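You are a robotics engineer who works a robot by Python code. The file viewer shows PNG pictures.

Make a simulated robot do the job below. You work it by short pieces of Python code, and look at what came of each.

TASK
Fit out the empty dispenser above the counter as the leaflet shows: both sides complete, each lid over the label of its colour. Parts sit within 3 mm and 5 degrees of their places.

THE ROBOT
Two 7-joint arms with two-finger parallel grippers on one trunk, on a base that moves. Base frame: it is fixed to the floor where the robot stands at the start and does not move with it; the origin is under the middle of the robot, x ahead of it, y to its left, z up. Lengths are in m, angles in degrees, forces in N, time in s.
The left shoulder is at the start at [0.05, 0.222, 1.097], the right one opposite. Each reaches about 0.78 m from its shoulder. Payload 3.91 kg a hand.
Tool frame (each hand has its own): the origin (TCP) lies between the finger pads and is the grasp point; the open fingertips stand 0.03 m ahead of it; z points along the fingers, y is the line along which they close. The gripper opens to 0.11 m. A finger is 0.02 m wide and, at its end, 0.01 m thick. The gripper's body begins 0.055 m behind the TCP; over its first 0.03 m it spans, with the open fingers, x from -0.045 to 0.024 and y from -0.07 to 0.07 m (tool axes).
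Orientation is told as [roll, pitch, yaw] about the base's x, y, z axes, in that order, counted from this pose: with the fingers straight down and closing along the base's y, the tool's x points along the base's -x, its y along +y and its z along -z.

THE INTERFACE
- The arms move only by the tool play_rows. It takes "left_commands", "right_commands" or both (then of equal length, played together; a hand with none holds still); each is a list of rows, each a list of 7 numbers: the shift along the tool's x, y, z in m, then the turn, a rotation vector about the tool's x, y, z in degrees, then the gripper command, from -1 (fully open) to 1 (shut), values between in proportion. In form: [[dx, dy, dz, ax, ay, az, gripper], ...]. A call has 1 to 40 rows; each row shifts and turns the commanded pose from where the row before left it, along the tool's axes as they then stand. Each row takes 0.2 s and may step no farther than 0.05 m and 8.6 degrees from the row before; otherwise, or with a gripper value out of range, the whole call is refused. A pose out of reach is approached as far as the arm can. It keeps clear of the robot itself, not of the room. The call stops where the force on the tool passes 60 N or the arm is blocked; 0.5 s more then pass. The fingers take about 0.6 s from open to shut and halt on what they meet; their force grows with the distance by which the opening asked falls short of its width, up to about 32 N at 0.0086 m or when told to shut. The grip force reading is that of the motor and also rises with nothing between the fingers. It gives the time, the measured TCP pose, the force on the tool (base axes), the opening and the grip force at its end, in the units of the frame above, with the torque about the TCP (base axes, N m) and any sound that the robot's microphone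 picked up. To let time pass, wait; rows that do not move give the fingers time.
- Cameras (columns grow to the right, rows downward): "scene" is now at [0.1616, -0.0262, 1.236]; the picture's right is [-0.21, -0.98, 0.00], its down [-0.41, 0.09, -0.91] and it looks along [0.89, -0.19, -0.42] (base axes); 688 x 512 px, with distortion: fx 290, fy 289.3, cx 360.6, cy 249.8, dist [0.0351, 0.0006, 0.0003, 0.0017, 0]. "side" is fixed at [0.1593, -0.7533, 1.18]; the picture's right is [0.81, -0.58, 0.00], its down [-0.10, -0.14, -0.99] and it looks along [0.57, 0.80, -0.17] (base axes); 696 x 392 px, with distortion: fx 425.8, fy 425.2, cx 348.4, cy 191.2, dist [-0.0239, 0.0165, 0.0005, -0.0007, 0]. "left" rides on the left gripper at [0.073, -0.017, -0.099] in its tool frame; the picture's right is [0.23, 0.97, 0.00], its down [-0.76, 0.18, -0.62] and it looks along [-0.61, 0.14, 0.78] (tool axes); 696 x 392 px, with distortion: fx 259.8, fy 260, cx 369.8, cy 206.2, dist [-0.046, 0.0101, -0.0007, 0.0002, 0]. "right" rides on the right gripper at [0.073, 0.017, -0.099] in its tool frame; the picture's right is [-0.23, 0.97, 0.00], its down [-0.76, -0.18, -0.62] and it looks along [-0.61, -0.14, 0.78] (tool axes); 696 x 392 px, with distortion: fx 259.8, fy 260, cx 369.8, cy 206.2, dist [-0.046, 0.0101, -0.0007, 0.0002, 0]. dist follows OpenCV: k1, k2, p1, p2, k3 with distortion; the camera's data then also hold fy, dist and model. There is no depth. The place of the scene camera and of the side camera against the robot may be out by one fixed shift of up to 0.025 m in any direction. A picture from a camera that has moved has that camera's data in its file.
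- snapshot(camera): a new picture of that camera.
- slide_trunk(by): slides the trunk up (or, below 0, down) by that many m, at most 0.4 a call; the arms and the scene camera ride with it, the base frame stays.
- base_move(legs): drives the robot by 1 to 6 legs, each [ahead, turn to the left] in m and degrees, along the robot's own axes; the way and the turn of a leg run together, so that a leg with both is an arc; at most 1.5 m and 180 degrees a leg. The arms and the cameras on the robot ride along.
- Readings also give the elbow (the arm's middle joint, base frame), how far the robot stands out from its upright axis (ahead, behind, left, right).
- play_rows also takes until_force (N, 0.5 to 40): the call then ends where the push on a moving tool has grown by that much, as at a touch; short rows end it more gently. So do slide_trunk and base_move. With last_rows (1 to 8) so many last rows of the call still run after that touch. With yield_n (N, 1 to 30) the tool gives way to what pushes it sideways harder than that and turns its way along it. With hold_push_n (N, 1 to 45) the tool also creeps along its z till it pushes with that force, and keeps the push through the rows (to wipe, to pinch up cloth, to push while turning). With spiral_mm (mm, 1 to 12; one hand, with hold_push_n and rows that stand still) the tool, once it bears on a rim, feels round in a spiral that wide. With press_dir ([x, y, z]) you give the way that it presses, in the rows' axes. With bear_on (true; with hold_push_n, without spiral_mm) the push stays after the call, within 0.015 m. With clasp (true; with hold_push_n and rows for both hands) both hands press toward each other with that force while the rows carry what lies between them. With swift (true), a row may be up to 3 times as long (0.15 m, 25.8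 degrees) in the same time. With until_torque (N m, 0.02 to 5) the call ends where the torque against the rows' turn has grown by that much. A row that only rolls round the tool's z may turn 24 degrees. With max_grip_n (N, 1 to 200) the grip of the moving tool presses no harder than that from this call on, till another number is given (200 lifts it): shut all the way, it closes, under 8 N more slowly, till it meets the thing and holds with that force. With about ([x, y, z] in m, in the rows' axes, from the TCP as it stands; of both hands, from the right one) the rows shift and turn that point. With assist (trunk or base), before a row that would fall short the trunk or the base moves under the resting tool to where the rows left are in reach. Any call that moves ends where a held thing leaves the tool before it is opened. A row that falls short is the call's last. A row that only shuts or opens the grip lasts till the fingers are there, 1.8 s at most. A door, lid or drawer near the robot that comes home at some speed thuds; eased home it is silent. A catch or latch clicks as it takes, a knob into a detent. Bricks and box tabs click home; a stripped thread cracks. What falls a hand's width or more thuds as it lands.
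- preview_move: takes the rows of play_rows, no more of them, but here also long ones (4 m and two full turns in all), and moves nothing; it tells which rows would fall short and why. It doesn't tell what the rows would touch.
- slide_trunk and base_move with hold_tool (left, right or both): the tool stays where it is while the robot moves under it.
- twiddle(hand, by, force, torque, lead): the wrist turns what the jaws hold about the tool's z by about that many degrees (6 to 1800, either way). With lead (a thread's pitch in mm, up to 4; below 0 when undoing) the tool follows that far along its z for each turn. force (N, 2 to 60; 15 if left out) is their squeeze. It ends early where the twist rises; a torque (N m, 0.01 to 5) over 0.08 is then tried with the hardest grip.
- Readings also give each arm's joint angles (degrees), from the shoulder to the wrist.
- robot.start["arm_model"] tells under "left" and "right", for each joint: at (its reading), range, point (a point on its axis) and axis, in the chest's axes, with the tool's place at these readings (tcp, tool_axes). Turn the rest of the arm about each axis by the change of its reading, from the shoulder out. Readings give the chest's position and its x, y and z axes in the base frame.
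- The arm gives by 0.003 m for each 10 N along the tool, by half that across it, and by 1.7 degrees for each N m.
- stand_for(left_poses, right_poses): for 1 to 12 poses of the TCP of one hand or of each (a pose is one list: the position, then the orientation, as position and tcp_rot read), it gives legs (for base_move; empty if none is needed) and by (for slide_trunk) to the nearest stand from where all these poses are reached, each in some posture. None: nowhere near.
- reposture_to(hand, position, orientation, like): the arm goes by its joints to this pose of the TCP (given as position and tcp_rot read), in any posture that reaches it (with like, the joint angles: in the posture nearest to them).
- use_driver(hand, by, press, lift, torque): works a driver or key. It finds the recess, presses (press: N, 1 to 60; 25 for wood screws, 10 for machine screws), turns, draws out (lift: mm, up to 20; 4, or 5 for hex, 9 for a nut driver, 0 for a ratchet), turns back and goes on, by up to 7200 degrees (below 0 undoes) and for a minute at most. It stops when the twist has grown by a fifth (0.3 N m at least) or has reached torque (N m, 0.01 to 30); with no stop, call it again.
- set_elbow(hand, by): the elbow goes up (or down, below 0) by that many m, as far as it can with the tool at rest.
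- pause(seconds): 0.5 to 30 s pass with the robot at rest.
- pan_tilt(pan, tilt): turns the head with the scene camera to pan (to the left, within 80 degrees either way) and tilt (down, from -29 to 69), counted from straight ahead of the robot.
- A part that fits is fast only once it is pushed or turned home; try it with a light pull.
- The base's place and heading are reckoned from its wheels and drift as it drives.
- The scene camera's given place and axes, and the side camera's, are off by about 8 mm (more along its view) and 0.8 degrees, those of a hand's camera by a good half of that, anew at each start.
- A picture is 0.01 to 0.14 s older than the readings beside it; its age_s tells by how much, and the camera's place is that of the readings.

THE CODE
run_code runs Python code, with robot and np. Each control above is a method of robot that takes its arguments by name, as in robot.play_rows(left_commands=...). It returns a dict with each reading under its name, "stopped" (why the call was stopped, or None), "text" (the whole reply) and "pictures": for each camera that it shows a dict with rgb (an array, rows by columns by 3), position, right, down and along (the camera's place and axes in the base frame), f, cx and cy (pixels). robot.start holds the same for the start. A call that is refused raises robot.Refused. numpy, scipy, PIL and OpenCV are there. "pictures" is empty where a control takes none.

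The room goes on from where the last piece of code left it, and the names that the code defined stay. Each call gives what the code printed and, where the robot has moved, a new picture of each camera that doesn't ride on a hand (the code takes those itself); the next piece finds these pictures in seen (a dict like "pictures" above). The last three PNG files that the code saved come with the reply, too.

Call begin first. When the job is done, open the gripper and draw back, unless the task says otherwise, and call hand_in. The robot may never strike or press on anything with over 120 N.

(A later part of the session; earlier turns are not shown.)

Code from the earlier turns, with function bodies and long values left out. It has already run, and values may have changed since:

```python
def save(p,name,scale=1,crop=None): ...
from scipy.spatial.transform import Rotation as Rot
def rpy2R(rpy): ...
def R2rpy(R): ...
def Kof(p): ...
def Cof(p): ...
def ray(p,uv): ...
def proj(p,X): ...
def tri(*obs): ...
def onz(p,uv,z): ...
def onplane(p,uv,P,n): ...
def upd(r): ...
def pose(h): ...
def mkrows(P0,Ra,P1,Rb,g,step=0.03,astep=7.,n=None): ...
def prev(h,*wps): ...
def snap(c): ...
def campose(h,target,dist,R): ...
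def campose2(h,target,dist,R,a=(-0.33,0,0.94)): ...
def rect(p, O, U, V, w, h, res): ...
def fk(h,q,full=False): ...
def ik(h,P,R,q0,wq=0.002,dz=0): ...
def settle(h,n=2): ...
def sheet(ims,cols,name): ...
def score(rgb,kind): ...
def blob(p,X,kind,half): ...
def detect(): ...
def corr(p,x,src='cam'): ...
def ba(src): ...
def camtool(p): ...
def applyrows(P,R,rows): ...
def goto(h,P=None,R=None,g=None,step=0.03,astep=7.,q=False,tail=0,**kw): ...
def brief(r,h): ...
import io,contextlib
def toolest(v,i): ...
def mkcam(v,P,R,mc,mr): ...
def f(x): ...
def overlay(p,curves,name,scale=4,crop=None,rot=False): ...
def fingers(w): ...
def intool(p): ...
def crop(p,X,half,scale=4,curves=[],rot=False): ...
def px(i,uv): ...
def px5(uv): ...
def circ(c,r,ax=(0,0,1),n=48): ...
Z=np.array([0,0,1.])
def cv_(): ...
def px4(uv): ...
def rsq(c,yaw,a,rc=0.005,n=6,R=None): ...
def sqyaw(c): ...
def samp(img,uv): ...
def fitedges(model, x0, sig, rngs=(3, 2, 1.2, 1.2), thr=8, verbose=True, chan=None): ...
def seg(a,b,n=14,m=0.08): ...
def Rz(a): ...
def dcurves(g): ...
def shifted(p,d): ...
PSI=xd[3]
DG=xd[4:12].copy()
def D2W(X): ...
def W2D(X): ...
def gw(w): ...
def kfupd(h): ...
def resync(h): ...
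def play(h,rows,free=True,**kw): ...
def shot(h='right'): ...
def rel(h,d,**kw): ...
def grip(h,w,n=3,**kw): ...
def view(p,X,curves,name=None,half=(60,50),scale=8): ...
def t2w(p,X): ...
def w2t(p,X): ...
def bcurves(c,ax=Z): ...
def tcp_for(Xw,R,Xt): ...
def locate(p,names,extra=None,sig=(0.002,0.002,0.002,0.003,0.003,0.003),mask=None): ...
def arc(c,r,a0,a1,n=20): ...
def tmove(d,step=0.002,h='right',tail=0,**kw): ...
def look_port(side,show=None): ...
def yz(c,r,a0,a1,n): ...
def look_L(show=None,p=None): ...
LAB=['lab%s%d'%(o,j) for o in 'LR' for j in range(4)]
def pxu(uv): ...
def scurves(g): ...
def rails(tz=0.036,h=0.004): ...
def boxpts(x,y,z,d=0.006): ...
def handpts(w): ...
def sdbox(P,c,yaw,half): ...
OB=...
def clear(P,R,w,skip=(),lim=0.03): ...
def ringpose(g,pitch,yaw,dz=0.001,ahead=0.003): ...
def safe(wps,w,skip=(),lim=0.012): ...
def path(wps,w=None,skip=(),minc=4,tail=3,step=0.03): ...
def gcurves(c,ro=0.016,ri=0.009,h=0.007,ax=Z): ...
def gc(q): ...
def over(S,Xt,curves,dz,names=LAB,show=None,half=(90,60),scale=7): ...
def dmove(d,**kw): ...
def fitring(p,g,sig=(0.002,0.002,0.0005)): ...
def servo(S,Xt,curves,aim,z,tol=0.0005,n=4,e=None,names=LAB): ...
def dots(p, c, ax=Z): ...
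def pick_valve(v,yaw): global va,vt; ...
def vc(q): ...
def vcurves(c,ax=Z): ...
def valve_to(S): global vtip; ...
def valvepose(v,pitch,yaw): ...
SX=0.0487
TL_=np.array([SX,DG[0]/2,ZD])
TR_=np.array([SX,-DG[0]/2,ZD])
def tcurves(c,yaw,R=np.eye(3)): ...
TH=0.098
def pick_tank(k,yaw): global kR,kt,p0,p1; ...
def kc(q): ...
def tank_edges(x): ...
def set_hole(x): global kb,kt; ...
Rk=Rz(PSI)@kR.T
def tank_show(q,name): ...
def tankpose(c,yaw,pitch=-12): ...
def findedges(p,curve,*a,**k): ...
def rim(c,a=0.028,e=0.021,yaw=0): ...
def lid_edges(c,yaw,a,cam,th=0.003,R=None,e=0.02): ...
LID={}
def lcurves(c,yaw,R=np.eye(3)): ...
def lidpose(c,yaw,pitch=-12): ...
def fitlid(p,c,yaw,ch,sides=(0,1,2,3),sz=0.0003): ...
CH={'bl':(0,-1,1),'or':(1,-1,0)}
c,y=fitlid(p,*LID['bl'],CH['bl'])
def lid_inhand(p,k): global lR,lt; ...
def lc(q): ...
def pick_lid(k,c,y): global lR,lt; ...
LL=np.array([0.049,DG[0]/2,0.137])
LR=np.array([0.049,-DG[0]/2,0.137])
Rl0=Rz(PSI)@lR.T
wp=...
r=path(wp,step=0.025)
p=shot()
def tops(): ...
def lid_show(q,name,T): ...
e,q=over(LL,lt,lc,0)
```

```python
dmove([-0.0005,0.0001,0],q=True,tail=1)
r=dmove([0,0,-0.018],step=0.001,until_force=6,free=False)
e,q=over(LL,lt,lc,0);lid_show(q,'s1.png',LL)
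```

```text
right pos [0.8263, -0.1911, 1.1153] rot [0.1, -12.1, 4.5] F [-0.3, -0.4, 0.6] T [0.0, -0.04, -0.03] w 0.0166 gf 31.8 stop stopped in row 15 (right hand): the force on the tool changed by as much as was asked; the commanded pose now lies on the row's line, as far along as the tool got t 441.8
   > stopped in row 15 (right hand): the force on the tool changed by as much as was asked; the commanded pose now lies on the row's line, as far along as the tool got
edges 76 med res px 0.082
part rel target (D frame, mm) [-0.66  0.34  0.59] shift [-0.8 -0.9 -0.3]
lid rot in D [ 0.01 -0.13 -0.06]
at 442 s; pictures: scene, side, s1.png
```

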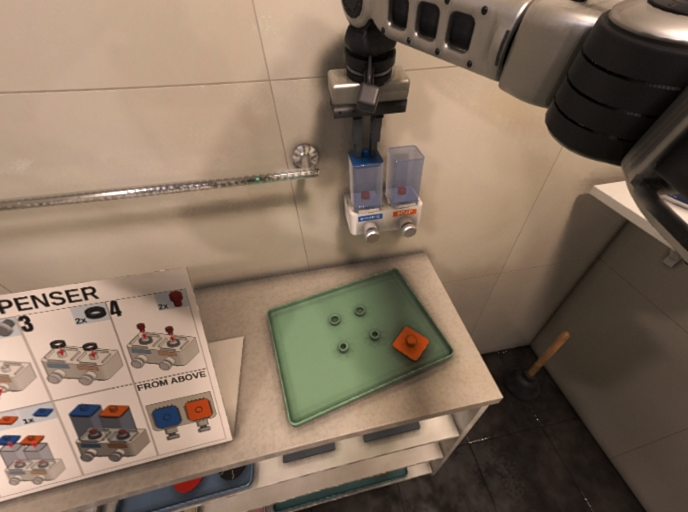

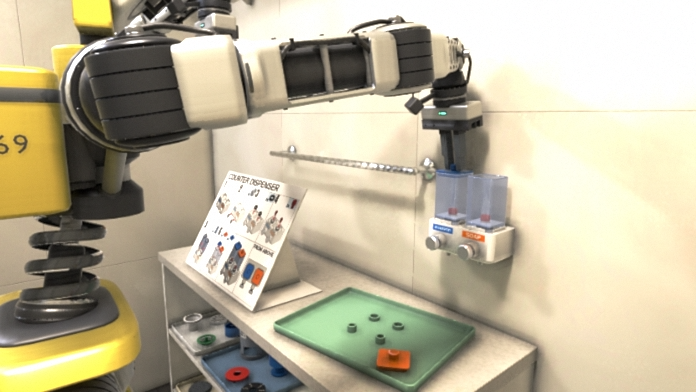

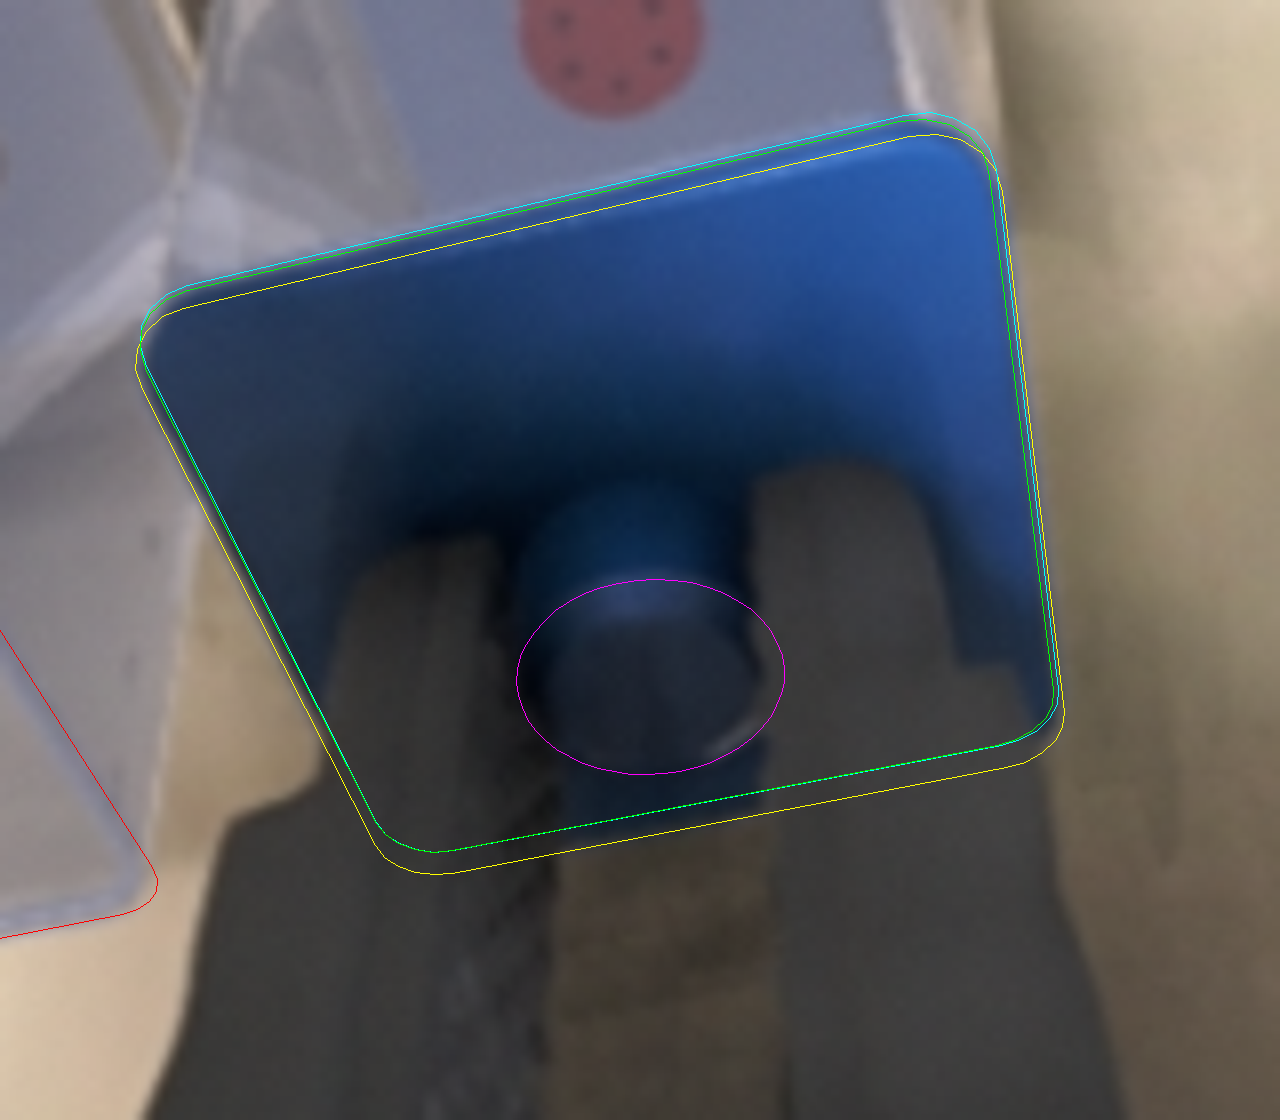

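```python
r=dmove([0,0,-0.02],step=0.001,until_force=18,free=False)
e,q=over(LL,lt,lc,0);lid_show(q,'s1.png',LL)
```

```text
right pos [0.8269, -0.1912, 1.1147] rot [0.2, -12.4, 4.4] F [-1.3, 0.4, 2.9] T [-0.05, -0.05, 0.02] w 0.0166 gf 32.0 stop stopped in row 14 (right hand): the force on the tool changed by as much as was asked; the commanded pose now lies on the row's line, as far along as the tool got t 445.1
   > stopped in row 14 (right hand): the force on the tool changed by as much as was asked; the commanded pose now lies on the row's line, as far along as the tool got
edges 76 med res px 0.084
part rel target (D frame, mm) [ 0.31 -0.03  0.61] shift [-0.  -1.1  0.4]
lid rot in D [ 0.06 -0.31 -0.16]
at 445 s; pictures: scene, side, s1.png
```

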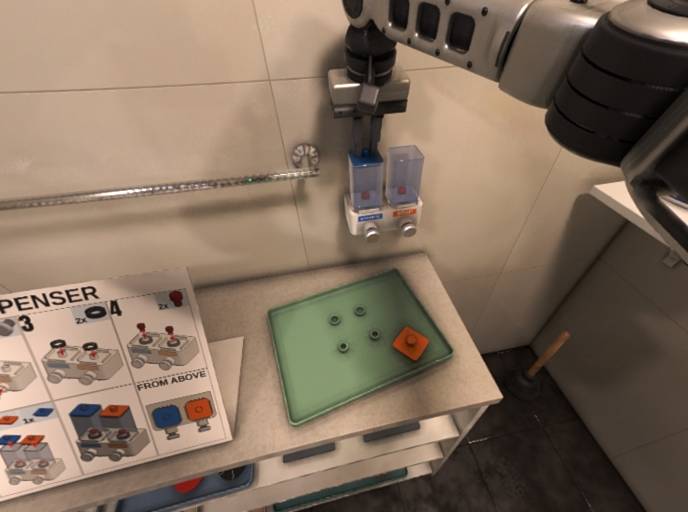

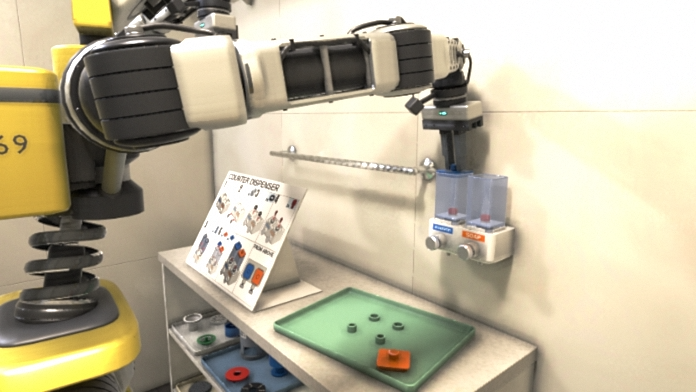

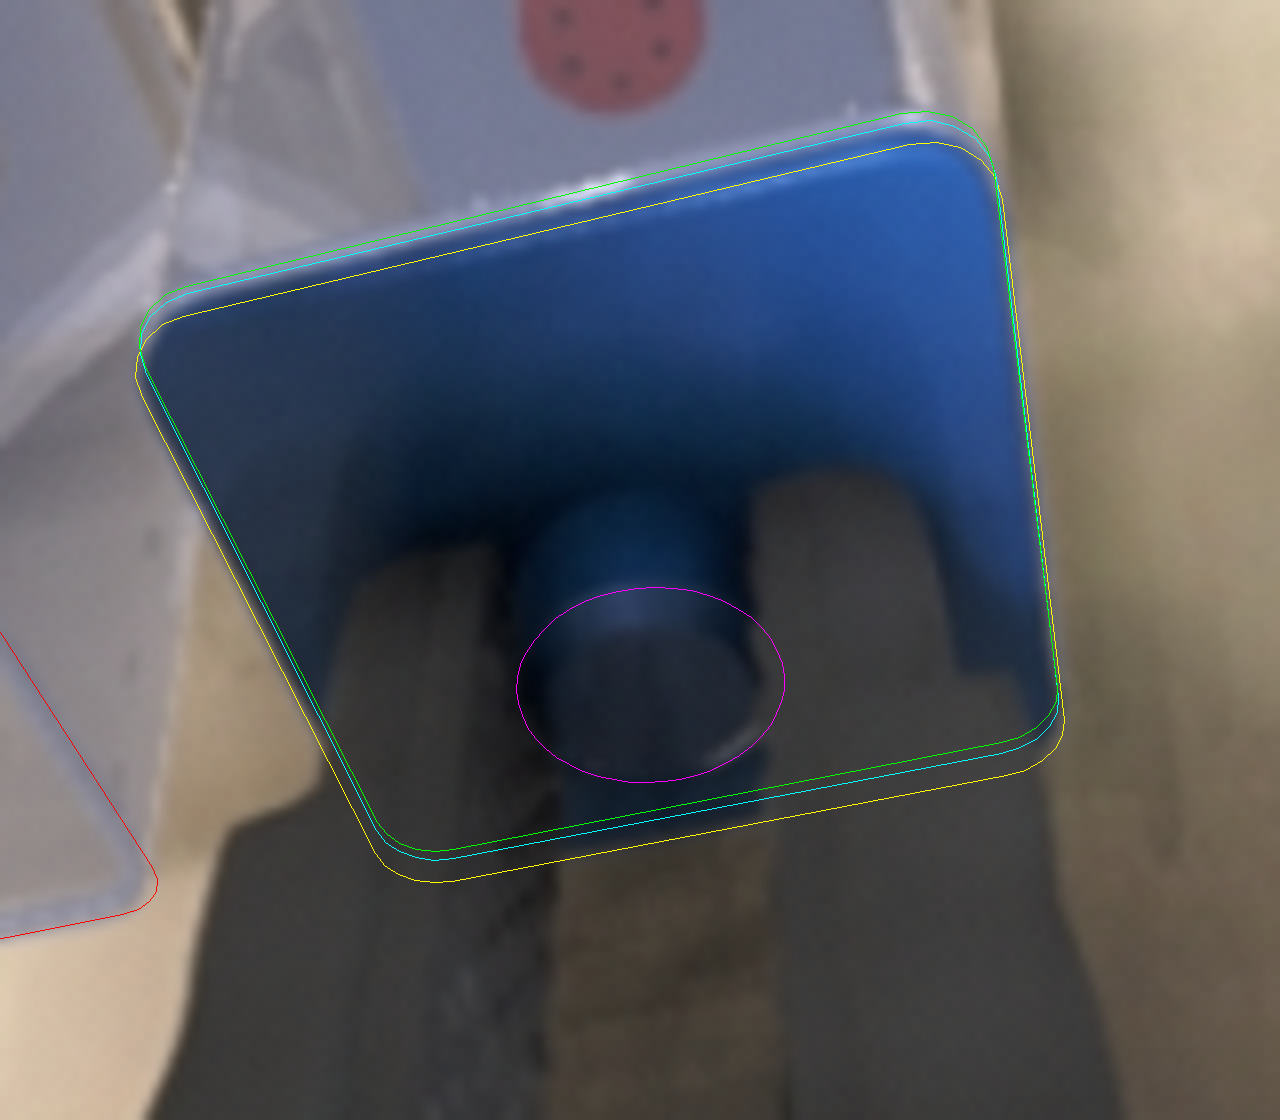

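```python
r=dmove([-0.0003,0,0.005],step=0.001,tail=3,free=False)
e,q=over(LL,lt,lc,0)
r=dmove([0,0,-0.012],step=0.001,until_force=8,free=False)
e,q=over(LL,lt,lc,0);lid_show(q,'s1.png',LL)
```

```text
right pos [0.8262, -0.192, 1.118] rot [0.4, -11.9, 4.2] F [0.1, -0.2, 0.0] T [0.0, -0.02, 0.02] w 0.0166 gf 32.1 stop None t 447.1
   > heard: pop
edges 76 med res px 0.095
part rel target (D frame, mm) [-0.84  0.59  3.98] shift [-0.7 -0.1 -0.3]
right pos [0.8253, -0.1918, 1.1158] rot [0.2, -12.1, 4.2] F [0.4, -0.5, -0.2] T [-0.02, 0.0, -0.01] w 0.0166 gf 31.7 stop stopped in row 11 (right hand): the force on the tool changed by as much as was asked; the commanded pose now lies on the row's line, as far along as the tool got t 449.8
   > heard: snap
   > stopped in row 11 (right hand): the force on the tool changed by as much as was asked; the commanded pose now lies on the row's line, as far along as the tool got
edges 75 med res px 0.097
part rel target (D frame, mm) [-0.66  0.33  0.61] shift [-0.5 -0.7 -0.5]
lid rot in D [ 0.06 -0.17 -0.16]
at 450 s; pictures: scene, side, s1.png
```

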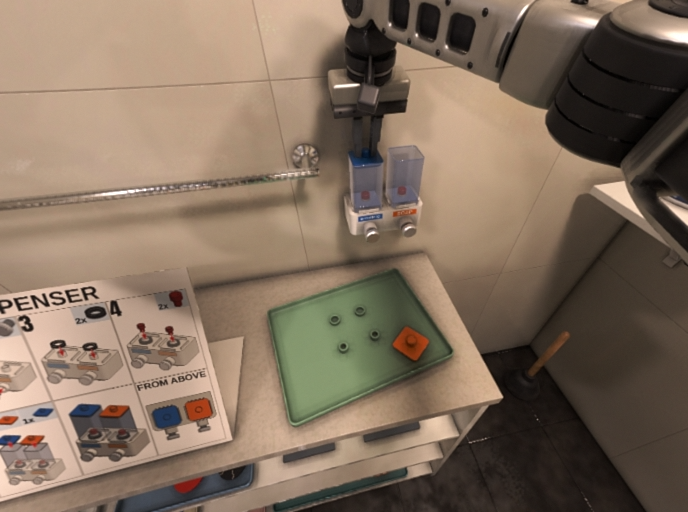

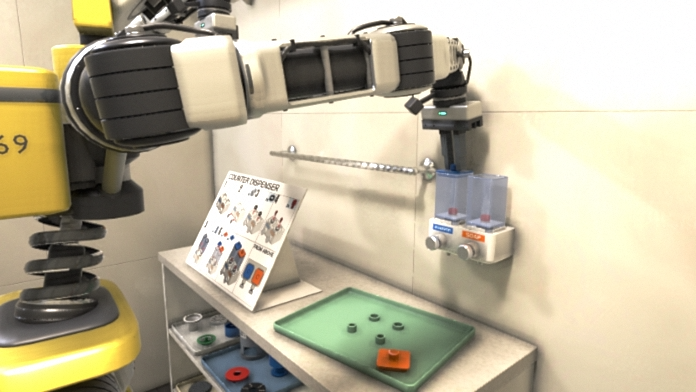

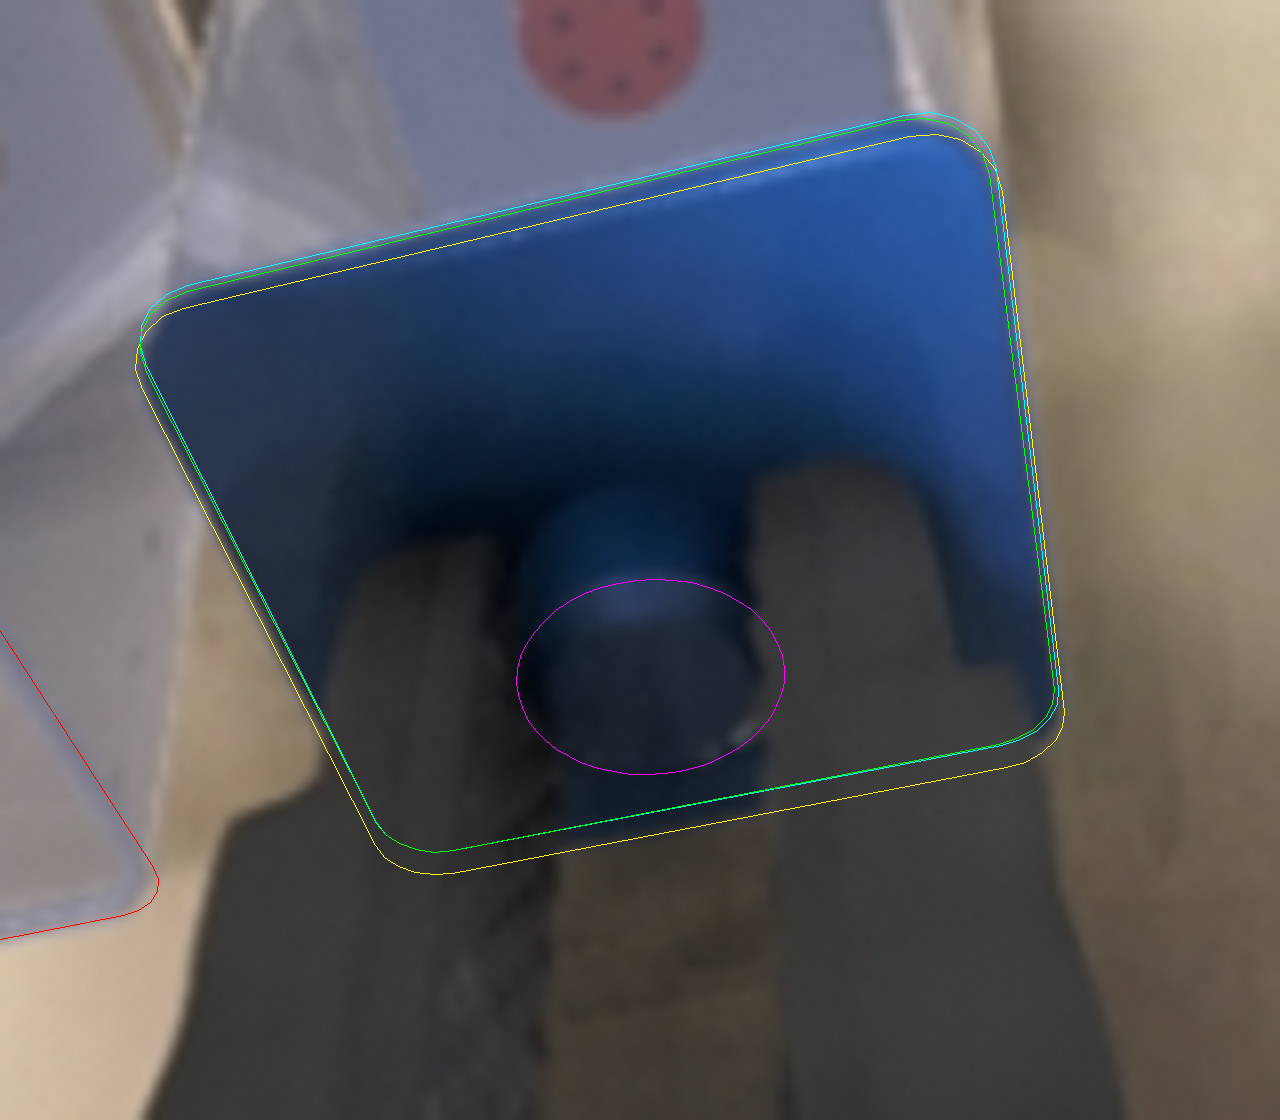

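```python
r=dmove([0,0,0.0015],step=0.0005,tail=4,free=False)
e,q=over(LL,lt,lc,0)
r=dmove([0,0,-0.012],step=0.001,until_force=10,free=False)
e,q=over(LL,lt,lc,0)
grip('right',0.03,4)
dmove([0,0,0.022],step=0.005,tail=2,free=False);resync('right')
OB['lidL']=(D2W(LL+0.003*Z),PSI,[0.012,0.012,0.009])
path([([0.75,-0.22,1.14],Rk)],tail=0)
path([([0.725,-0.238,1.085],[0,-55,PSI])],0.11);Y3=locate(shot(),LAB)
view(Y3,D2W([SX,0,0.09]),[D2W(rsq(T+TH*Z,0,0.056)) for T in(TL_,TR_)],'s0.png',(120,110),5)
```

```text
right pos [0.826, -0.192, 1.1182] rot [0.2, -12.1, 4.2] F [-0.1, -0.4, -0.4] T [0.01, 0.02, 0.0] w 0.0166 gf 32.7 stop None t 451.4
edges 76 med res px 0.099
part rel target (D frame, mm) [-0.54  0.5   1.67] shift [-0.4 -0.3 -0.9]
right pos [0.8254, -0.1919, 1.1155] rot [0.2, -12.4, 4.1] F [-1.0, -0.6, 0.2] T [-0.03, -0.02, 0.02] w 0.0166 gf 31.5 stop stopped in row 9 (right hand): the force on the tool changed by as much as was asked; the commanded pose now lies on the row's line, as far along as the tool got t 453.7
   > stopped in row 9 (right hand): the force on the tool changed by as much as was asked; the commanded pose now lies on the row's line, as far along as the tool got
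edges 76 med res px 0.076
part rel target (D frame, mm) [-0.46  0.48  0.43] shift [-0.4 -0.6 -0.4]
right pos [0.8258, -0.1916, 1.1155] rot [0.3, -11.9, 4.1] F [-0.2, 0.2, 0.8] T [-0.04, 0.01, 0.03] w 0.0308 gf 0.1 stop None t 454.8
right pos [0.8245, -0.1918, 1.1363] rot [0.3, -11.9, 4.1] F [-0.4, 0.5, 0.9] T [0.01, 0.0, -0.01] w 0.0304 gf 0.2 stop None t 456.3
clearance<lim: {}
right pos [0.7489, -0.2219, 1.1402] rot [0.2, -12.1, 4.8] F [0.8, 0.1, 0.9] T [-0.02, 0.01, -0.04] w 0.0304 gf 0.0 stop None t 457.5
clearance<lim: {}
right pos [0.7263, -0.2378, 1.0854] rot [-0.3, -55.0, 4.8] F [-0.3, 0.0, 0.3] T [0.03, 0.01, 0.01] w 0.1096 gf 0.1 stop None t 459.6
edges 76 med res px 0.046
at 460 s; pictures: scene, side, s0.png
```

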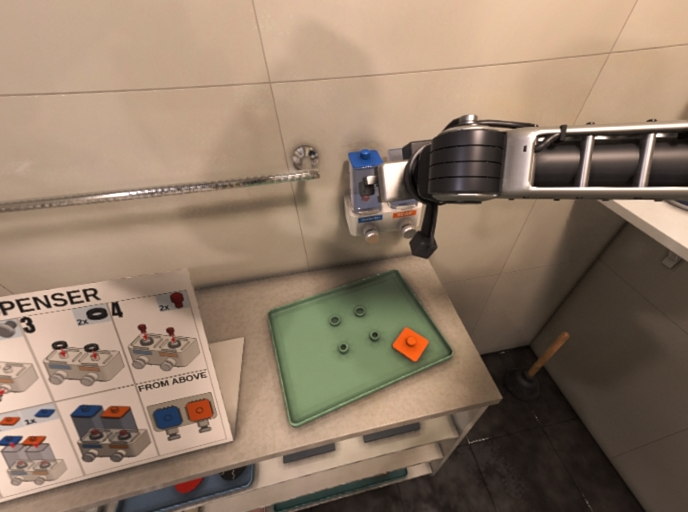

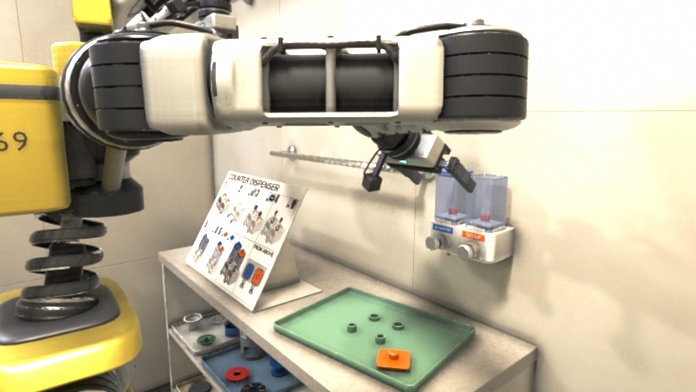

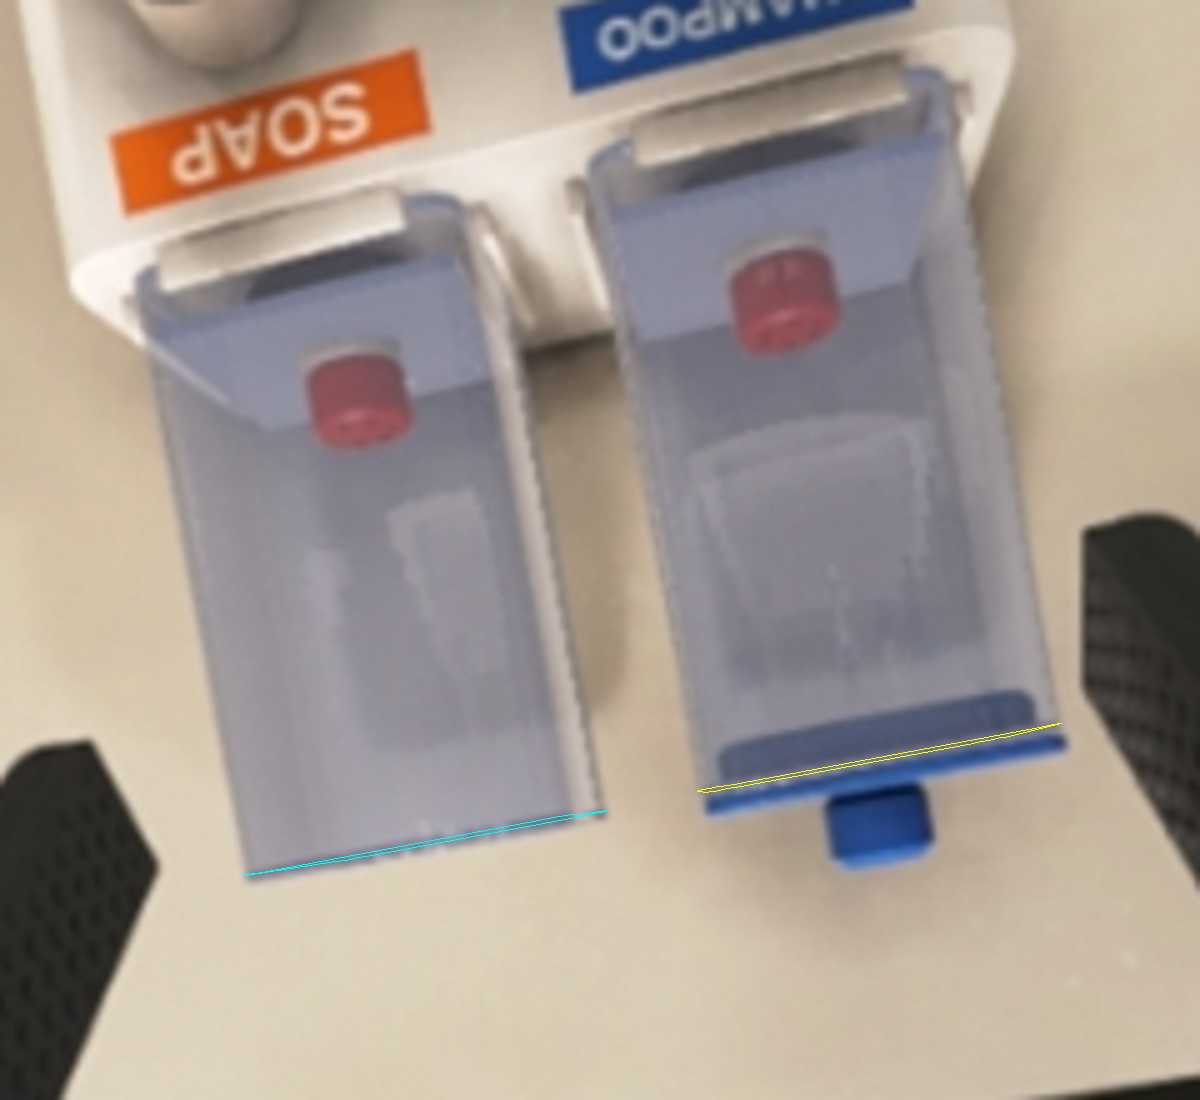

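```python
ltB,lRB=lt.copy(),lR.copy()
Pl_,Rl_=lidpose(*LID['or']);print(clear(Pl_,Rl_,0.032,('lidO','tray')))
path([([0.66,-0.25,1.05],Rk),([0.62,-0.26,0.90],Rl_),(Pl_+0.035*Z,Rl_)],0.032)
p=shot();c,y=fitlid(p,*LID['or'],CH['or']);print(c,y)
view(p,c,lcurves(c,y),'s1.png',(90,70),6)
assert np.linalg.norm(c-LID['or'][0])<0.003
pick_lid('or',c,y)
```

```text
[]
clearance<lim: {}
right pos [0.6175, -0.2591, 0.8427] rot [-0.2, -11.8, 45.4] F [-0.6, 0.0, -0.6] T [-0.05, -0.01, -0.02] w 0.032 gf 0.0 stop None t 464.2
edges 46 med res px 0.169
[ 0.6199 -0.2547  0.7741] 45.17178381141876
right pos [0.6166, -0.2554, 0.8084] rot [-0.2, -11.8, 45.4] F [0.1, -0.9, 0.8] T [0.02, 0.01, -0.03] w 0.032 gf 0.0 stop None t 466.8
right pos [0.6166, -0.2553, 0.8084] rot [-0.2, -11.8, 45.4] F [0.7, 0.2, 0.9] T [0.01, -0.03, 0.0] w 0.0229 gf 0.1 stop None t 467.6
right pos [0.6166, -0.2553, 0.8083] rot [-0.2, -11.8, 45.4] F [-0.9, 0.0, 0.0] T [0.04, -0.02, -0.02] w 0.0163 gf 32.0 stop None t 469.0
edges 20 med res px 0.215
lid in hand change [ 0.7868  0.023  -1.5308  0.9598]
right pos [0.6169, -0.2567, 0.8326] rot [-0.1, -11.8, 45.4] F [-0.6, 0.8, -0.1] T [0.02, -0.02, 0.02] w 0.0163 gf 32.3 stop None t 470.7
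edges 36 med res px 0.071
lid in hand change [-1.1934  1.4949  0.8393 -0.8167]
[0.0041 0.0004 0.0336]
at 471 s; pictures: scene, side, s1.png, s0.png
```

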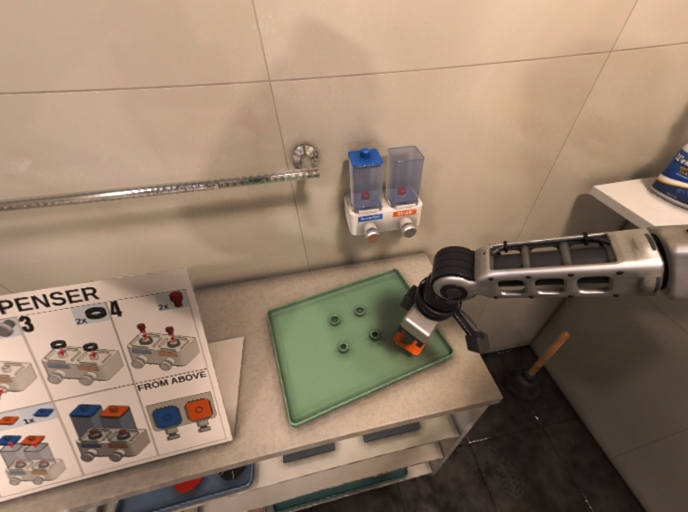

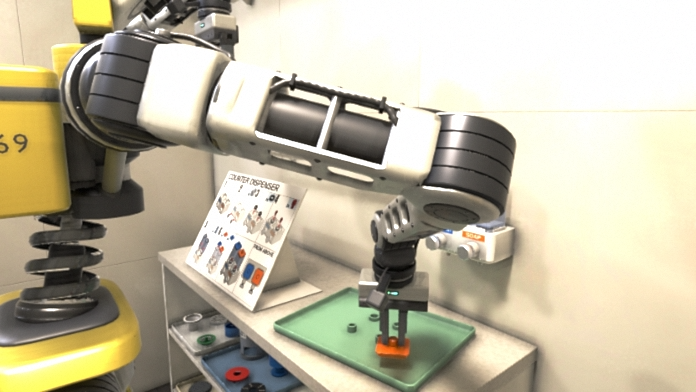

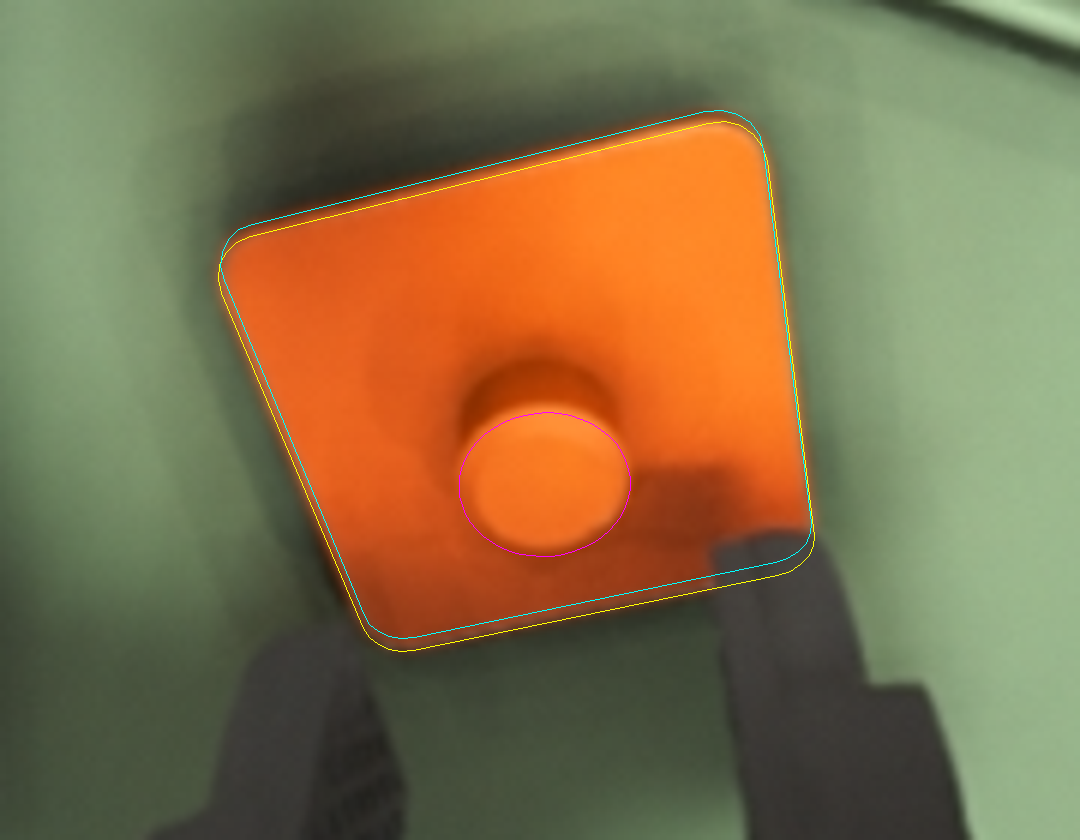

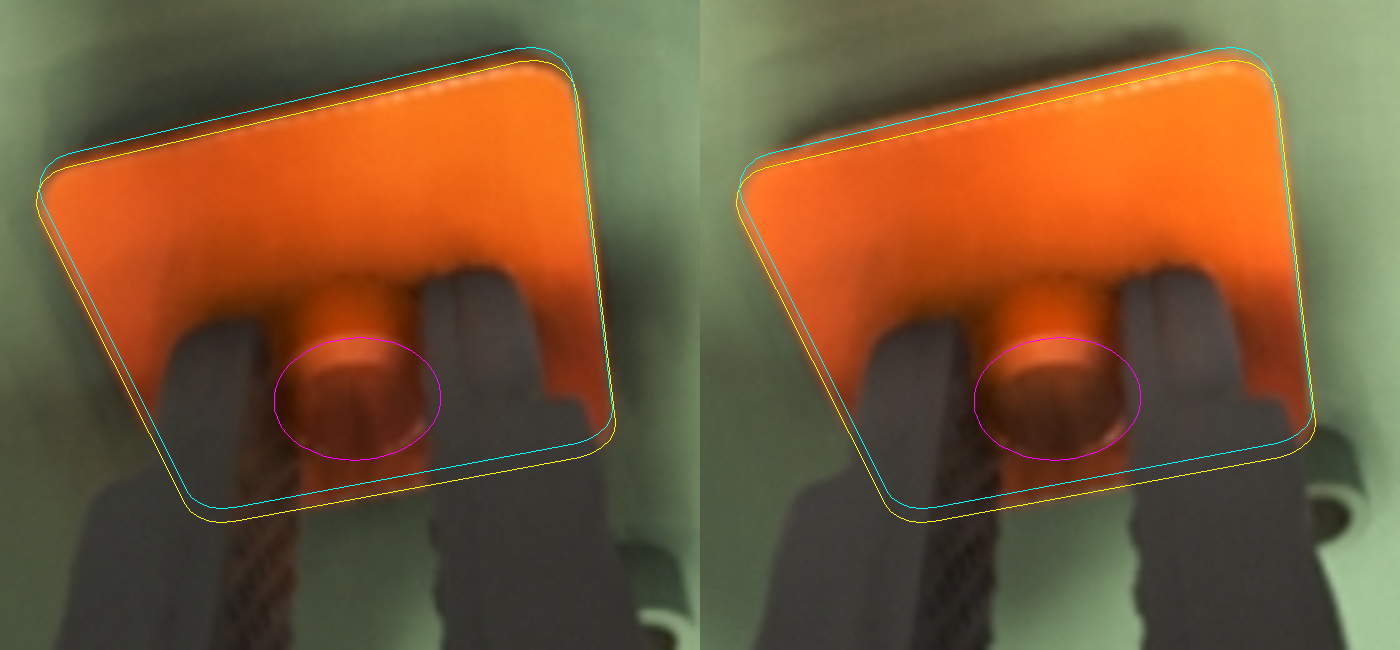

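```python
del OB['lidO']
Rl0=Rz(PSI)@lR.T;print(R2rpy(Rl0))
wp=[([0.63,-0.26,0.92],[0,-12,25]),([0.68,-0.28,1.14],Rl0),(tcp_for(D2W(LR+[-0.04,0,0.028]),Rl0,lt),Rl0),(tcp_for(D2W(LR+[0,0,0.014]),Rl0,lt),Rl0)]
prev('right',*wp)
r=path(wp,step=0.025)
p=shot();lid_inhand(p,'or')
e,q=over(LR,lt,lc,0)
overlay(q,q['cur']+lc(q)+tops(),'s0.png',5,(270,0,560,240))
```

```text
[ -0.1149 -11.9218   4.6489]
every row is in reach
clearance<lim: {}
right pos [0.8337, -0.2701, 1.1304] rot [-0.1, -11.8, 4.5] F [0.9, -0.1, -0.4] T [0.02, -0.01, 0.02] w 0.0163 gf 32.2 stop None t 476.9
edges 32 med res px 0.072
lid in hand change [ 0.1098 -0.1241 -0.718  -0.2287]
edges 46 med res px 0.095
part rel target (D frame, mm) [ 0.84 -1.16 14.19] shift [-0.1 -0.2  0.2]
at 477 s; pictures: scene, side, s0.png
```

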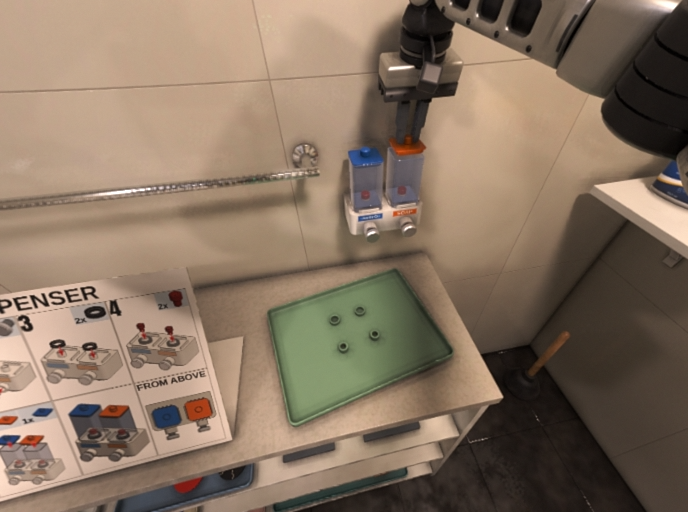

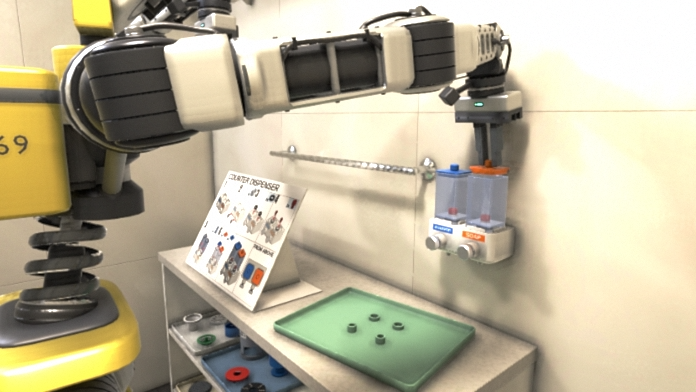

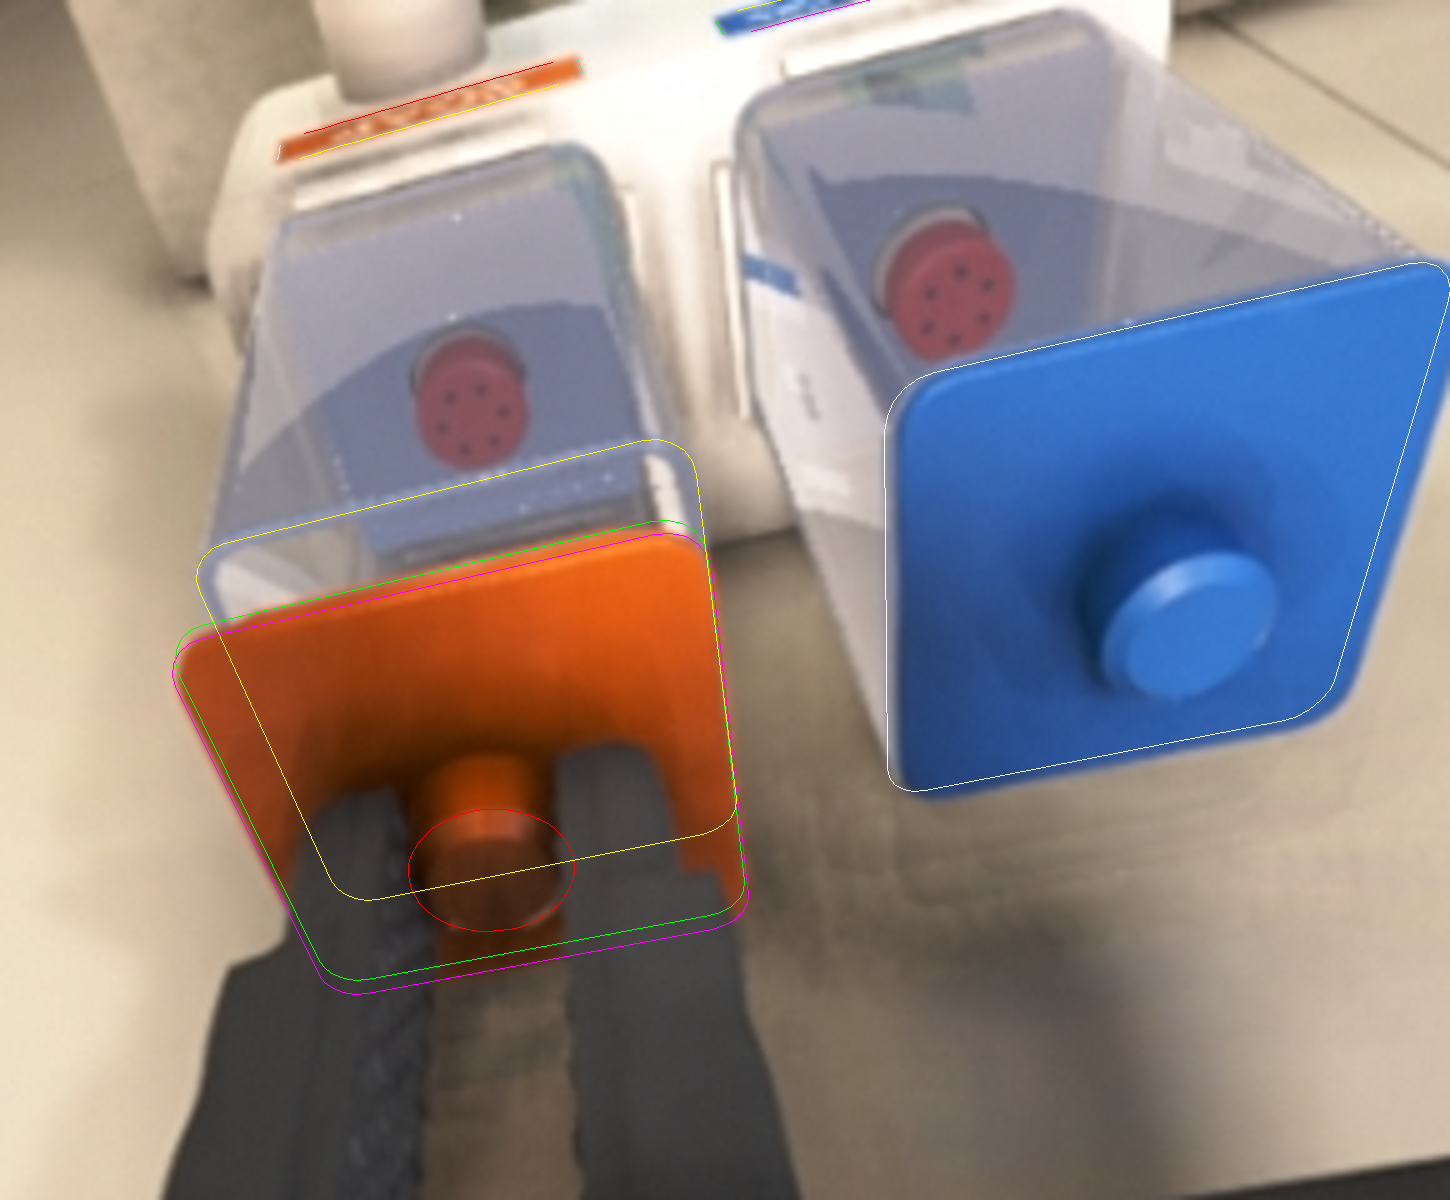

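```python
lt=np.array([0.0040,0.0003,0.0336])
e=servo(LR,lt,lc,(-0.0004,0.0),0.0095,tol=0.0006)
PICS=[]
def probe(T,dz,n,fmax=12):
    for i in range(n):
        r=dmove([0,0,dz],step=0.001,tail=3,q=True,free=False)
        with contextlib.redirect_stdout(io.StringIO()): e,q=over(T,lt,lc,0)
        PICS.append(q);h=[l for l in r['text'].split('\n') if l.startswith('heard')]
        print(len(PICS)-1,'e',(e*1000).round(2),'F',r['right_wrist_force'],h)
        if abs(r['right_wrist_force'][2])>fmax:break
dmove([0,0,-0.004],step=0.001,until_force=3,tail=2)
probe(LR,-0.001,16,9)
```

```text
edges 46 med res px 0.096
part rel target (D frame, mm) [ 0.85 -1.17 14.93] shift [-0.  -0.2  0.2]
edges 54 med res px 0.101
part rel target (D frame, mm) [-1.17  0.52  9.27] shift [ 0.  -0.1  0.1]
edges 52 med res px 0.098
part rel target (D frame, mm) [-0.07  0.1   8.95] shift [ 0.2 -0.4 -0.2]
right pos [0.8322, -0.2695, 1.1202] rot [-0.1, -11.8, 4.5] F [0.2, 0.0, -0.8] T [0.04, -0.01, -0.01] w 0.0163 gf 32.3 stop None t 480.5
0 e [-0.53 -0.58  3.96] F [0.5, 0.1, -0.8] []
1 e [-0.49 -0.52  2.63] F [-0.6, 0.3, 0.2] []
2 e [-0.59 -0.51  1.74] F [0.4, -0.2, 0.1] []
3 e [-0.53 -0.52  1.12] F [1.1, -0.8, 0.6] []
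4 e [-0.52 -0.54  1.12] F [0.1, 0.0, 2.5] []
5 e [-0.54 -0.53  1.13] F [1.2, -0.2, 3.5] []
6 e [-0.53 -0.46  1.02] F [-0.4, -2.4, 6.1] []
7 e [-0.6  -0.48  1.05] F [1.1, -0.3, 6.6] []
8 e [-0.49 -0.48  0.89] F [1.1, -0.4, 10.3] []
at 489 s; pictures: scene, side
```

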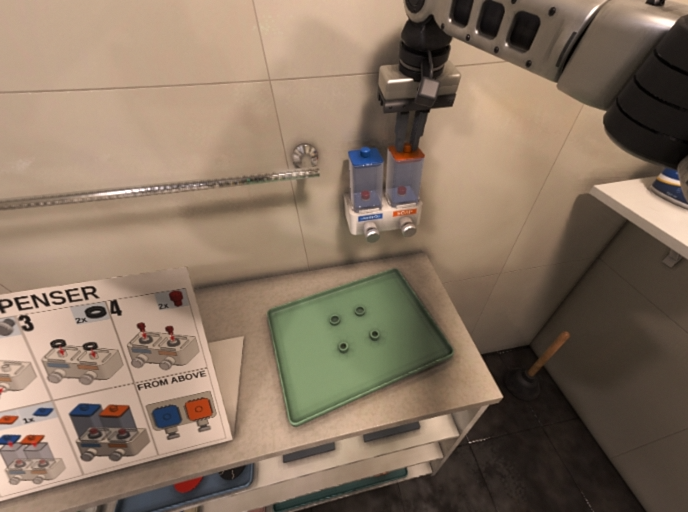

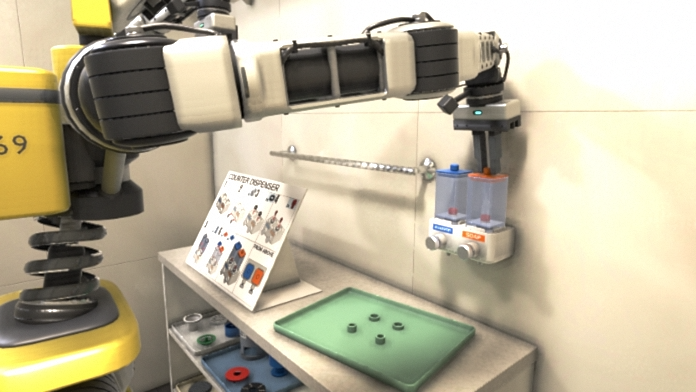

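```python
probe(LR,-0.001,9,17)
view(PICS[-1],D2W(LR)-0.04*Z,lc(PICS[-1])+tops(),'s0.png',(100,110),5)
```

```text
9 e [-0.63 -0.41  0.93] F [3.6, 0.1, 10.7] []
10 e [-0.69 -0.4   0.95] F [1.3, -1.3, 11.3] []
11 e [-0.69 -0.36  1.02] F [-0.1, -1.2, 13.0] []
12 e [-0.64 -0.35  0.96] F [1.4, -0.9, 14.2] []
13 e [-0.65 -0.34  0.85] F [1.5, -1.1, 15.3] []
14 e [-0.83 -0.32  0.98] F [1.4, -1.6, 19.0] []
at 494 s; pictures: scene, side, s0.png
```

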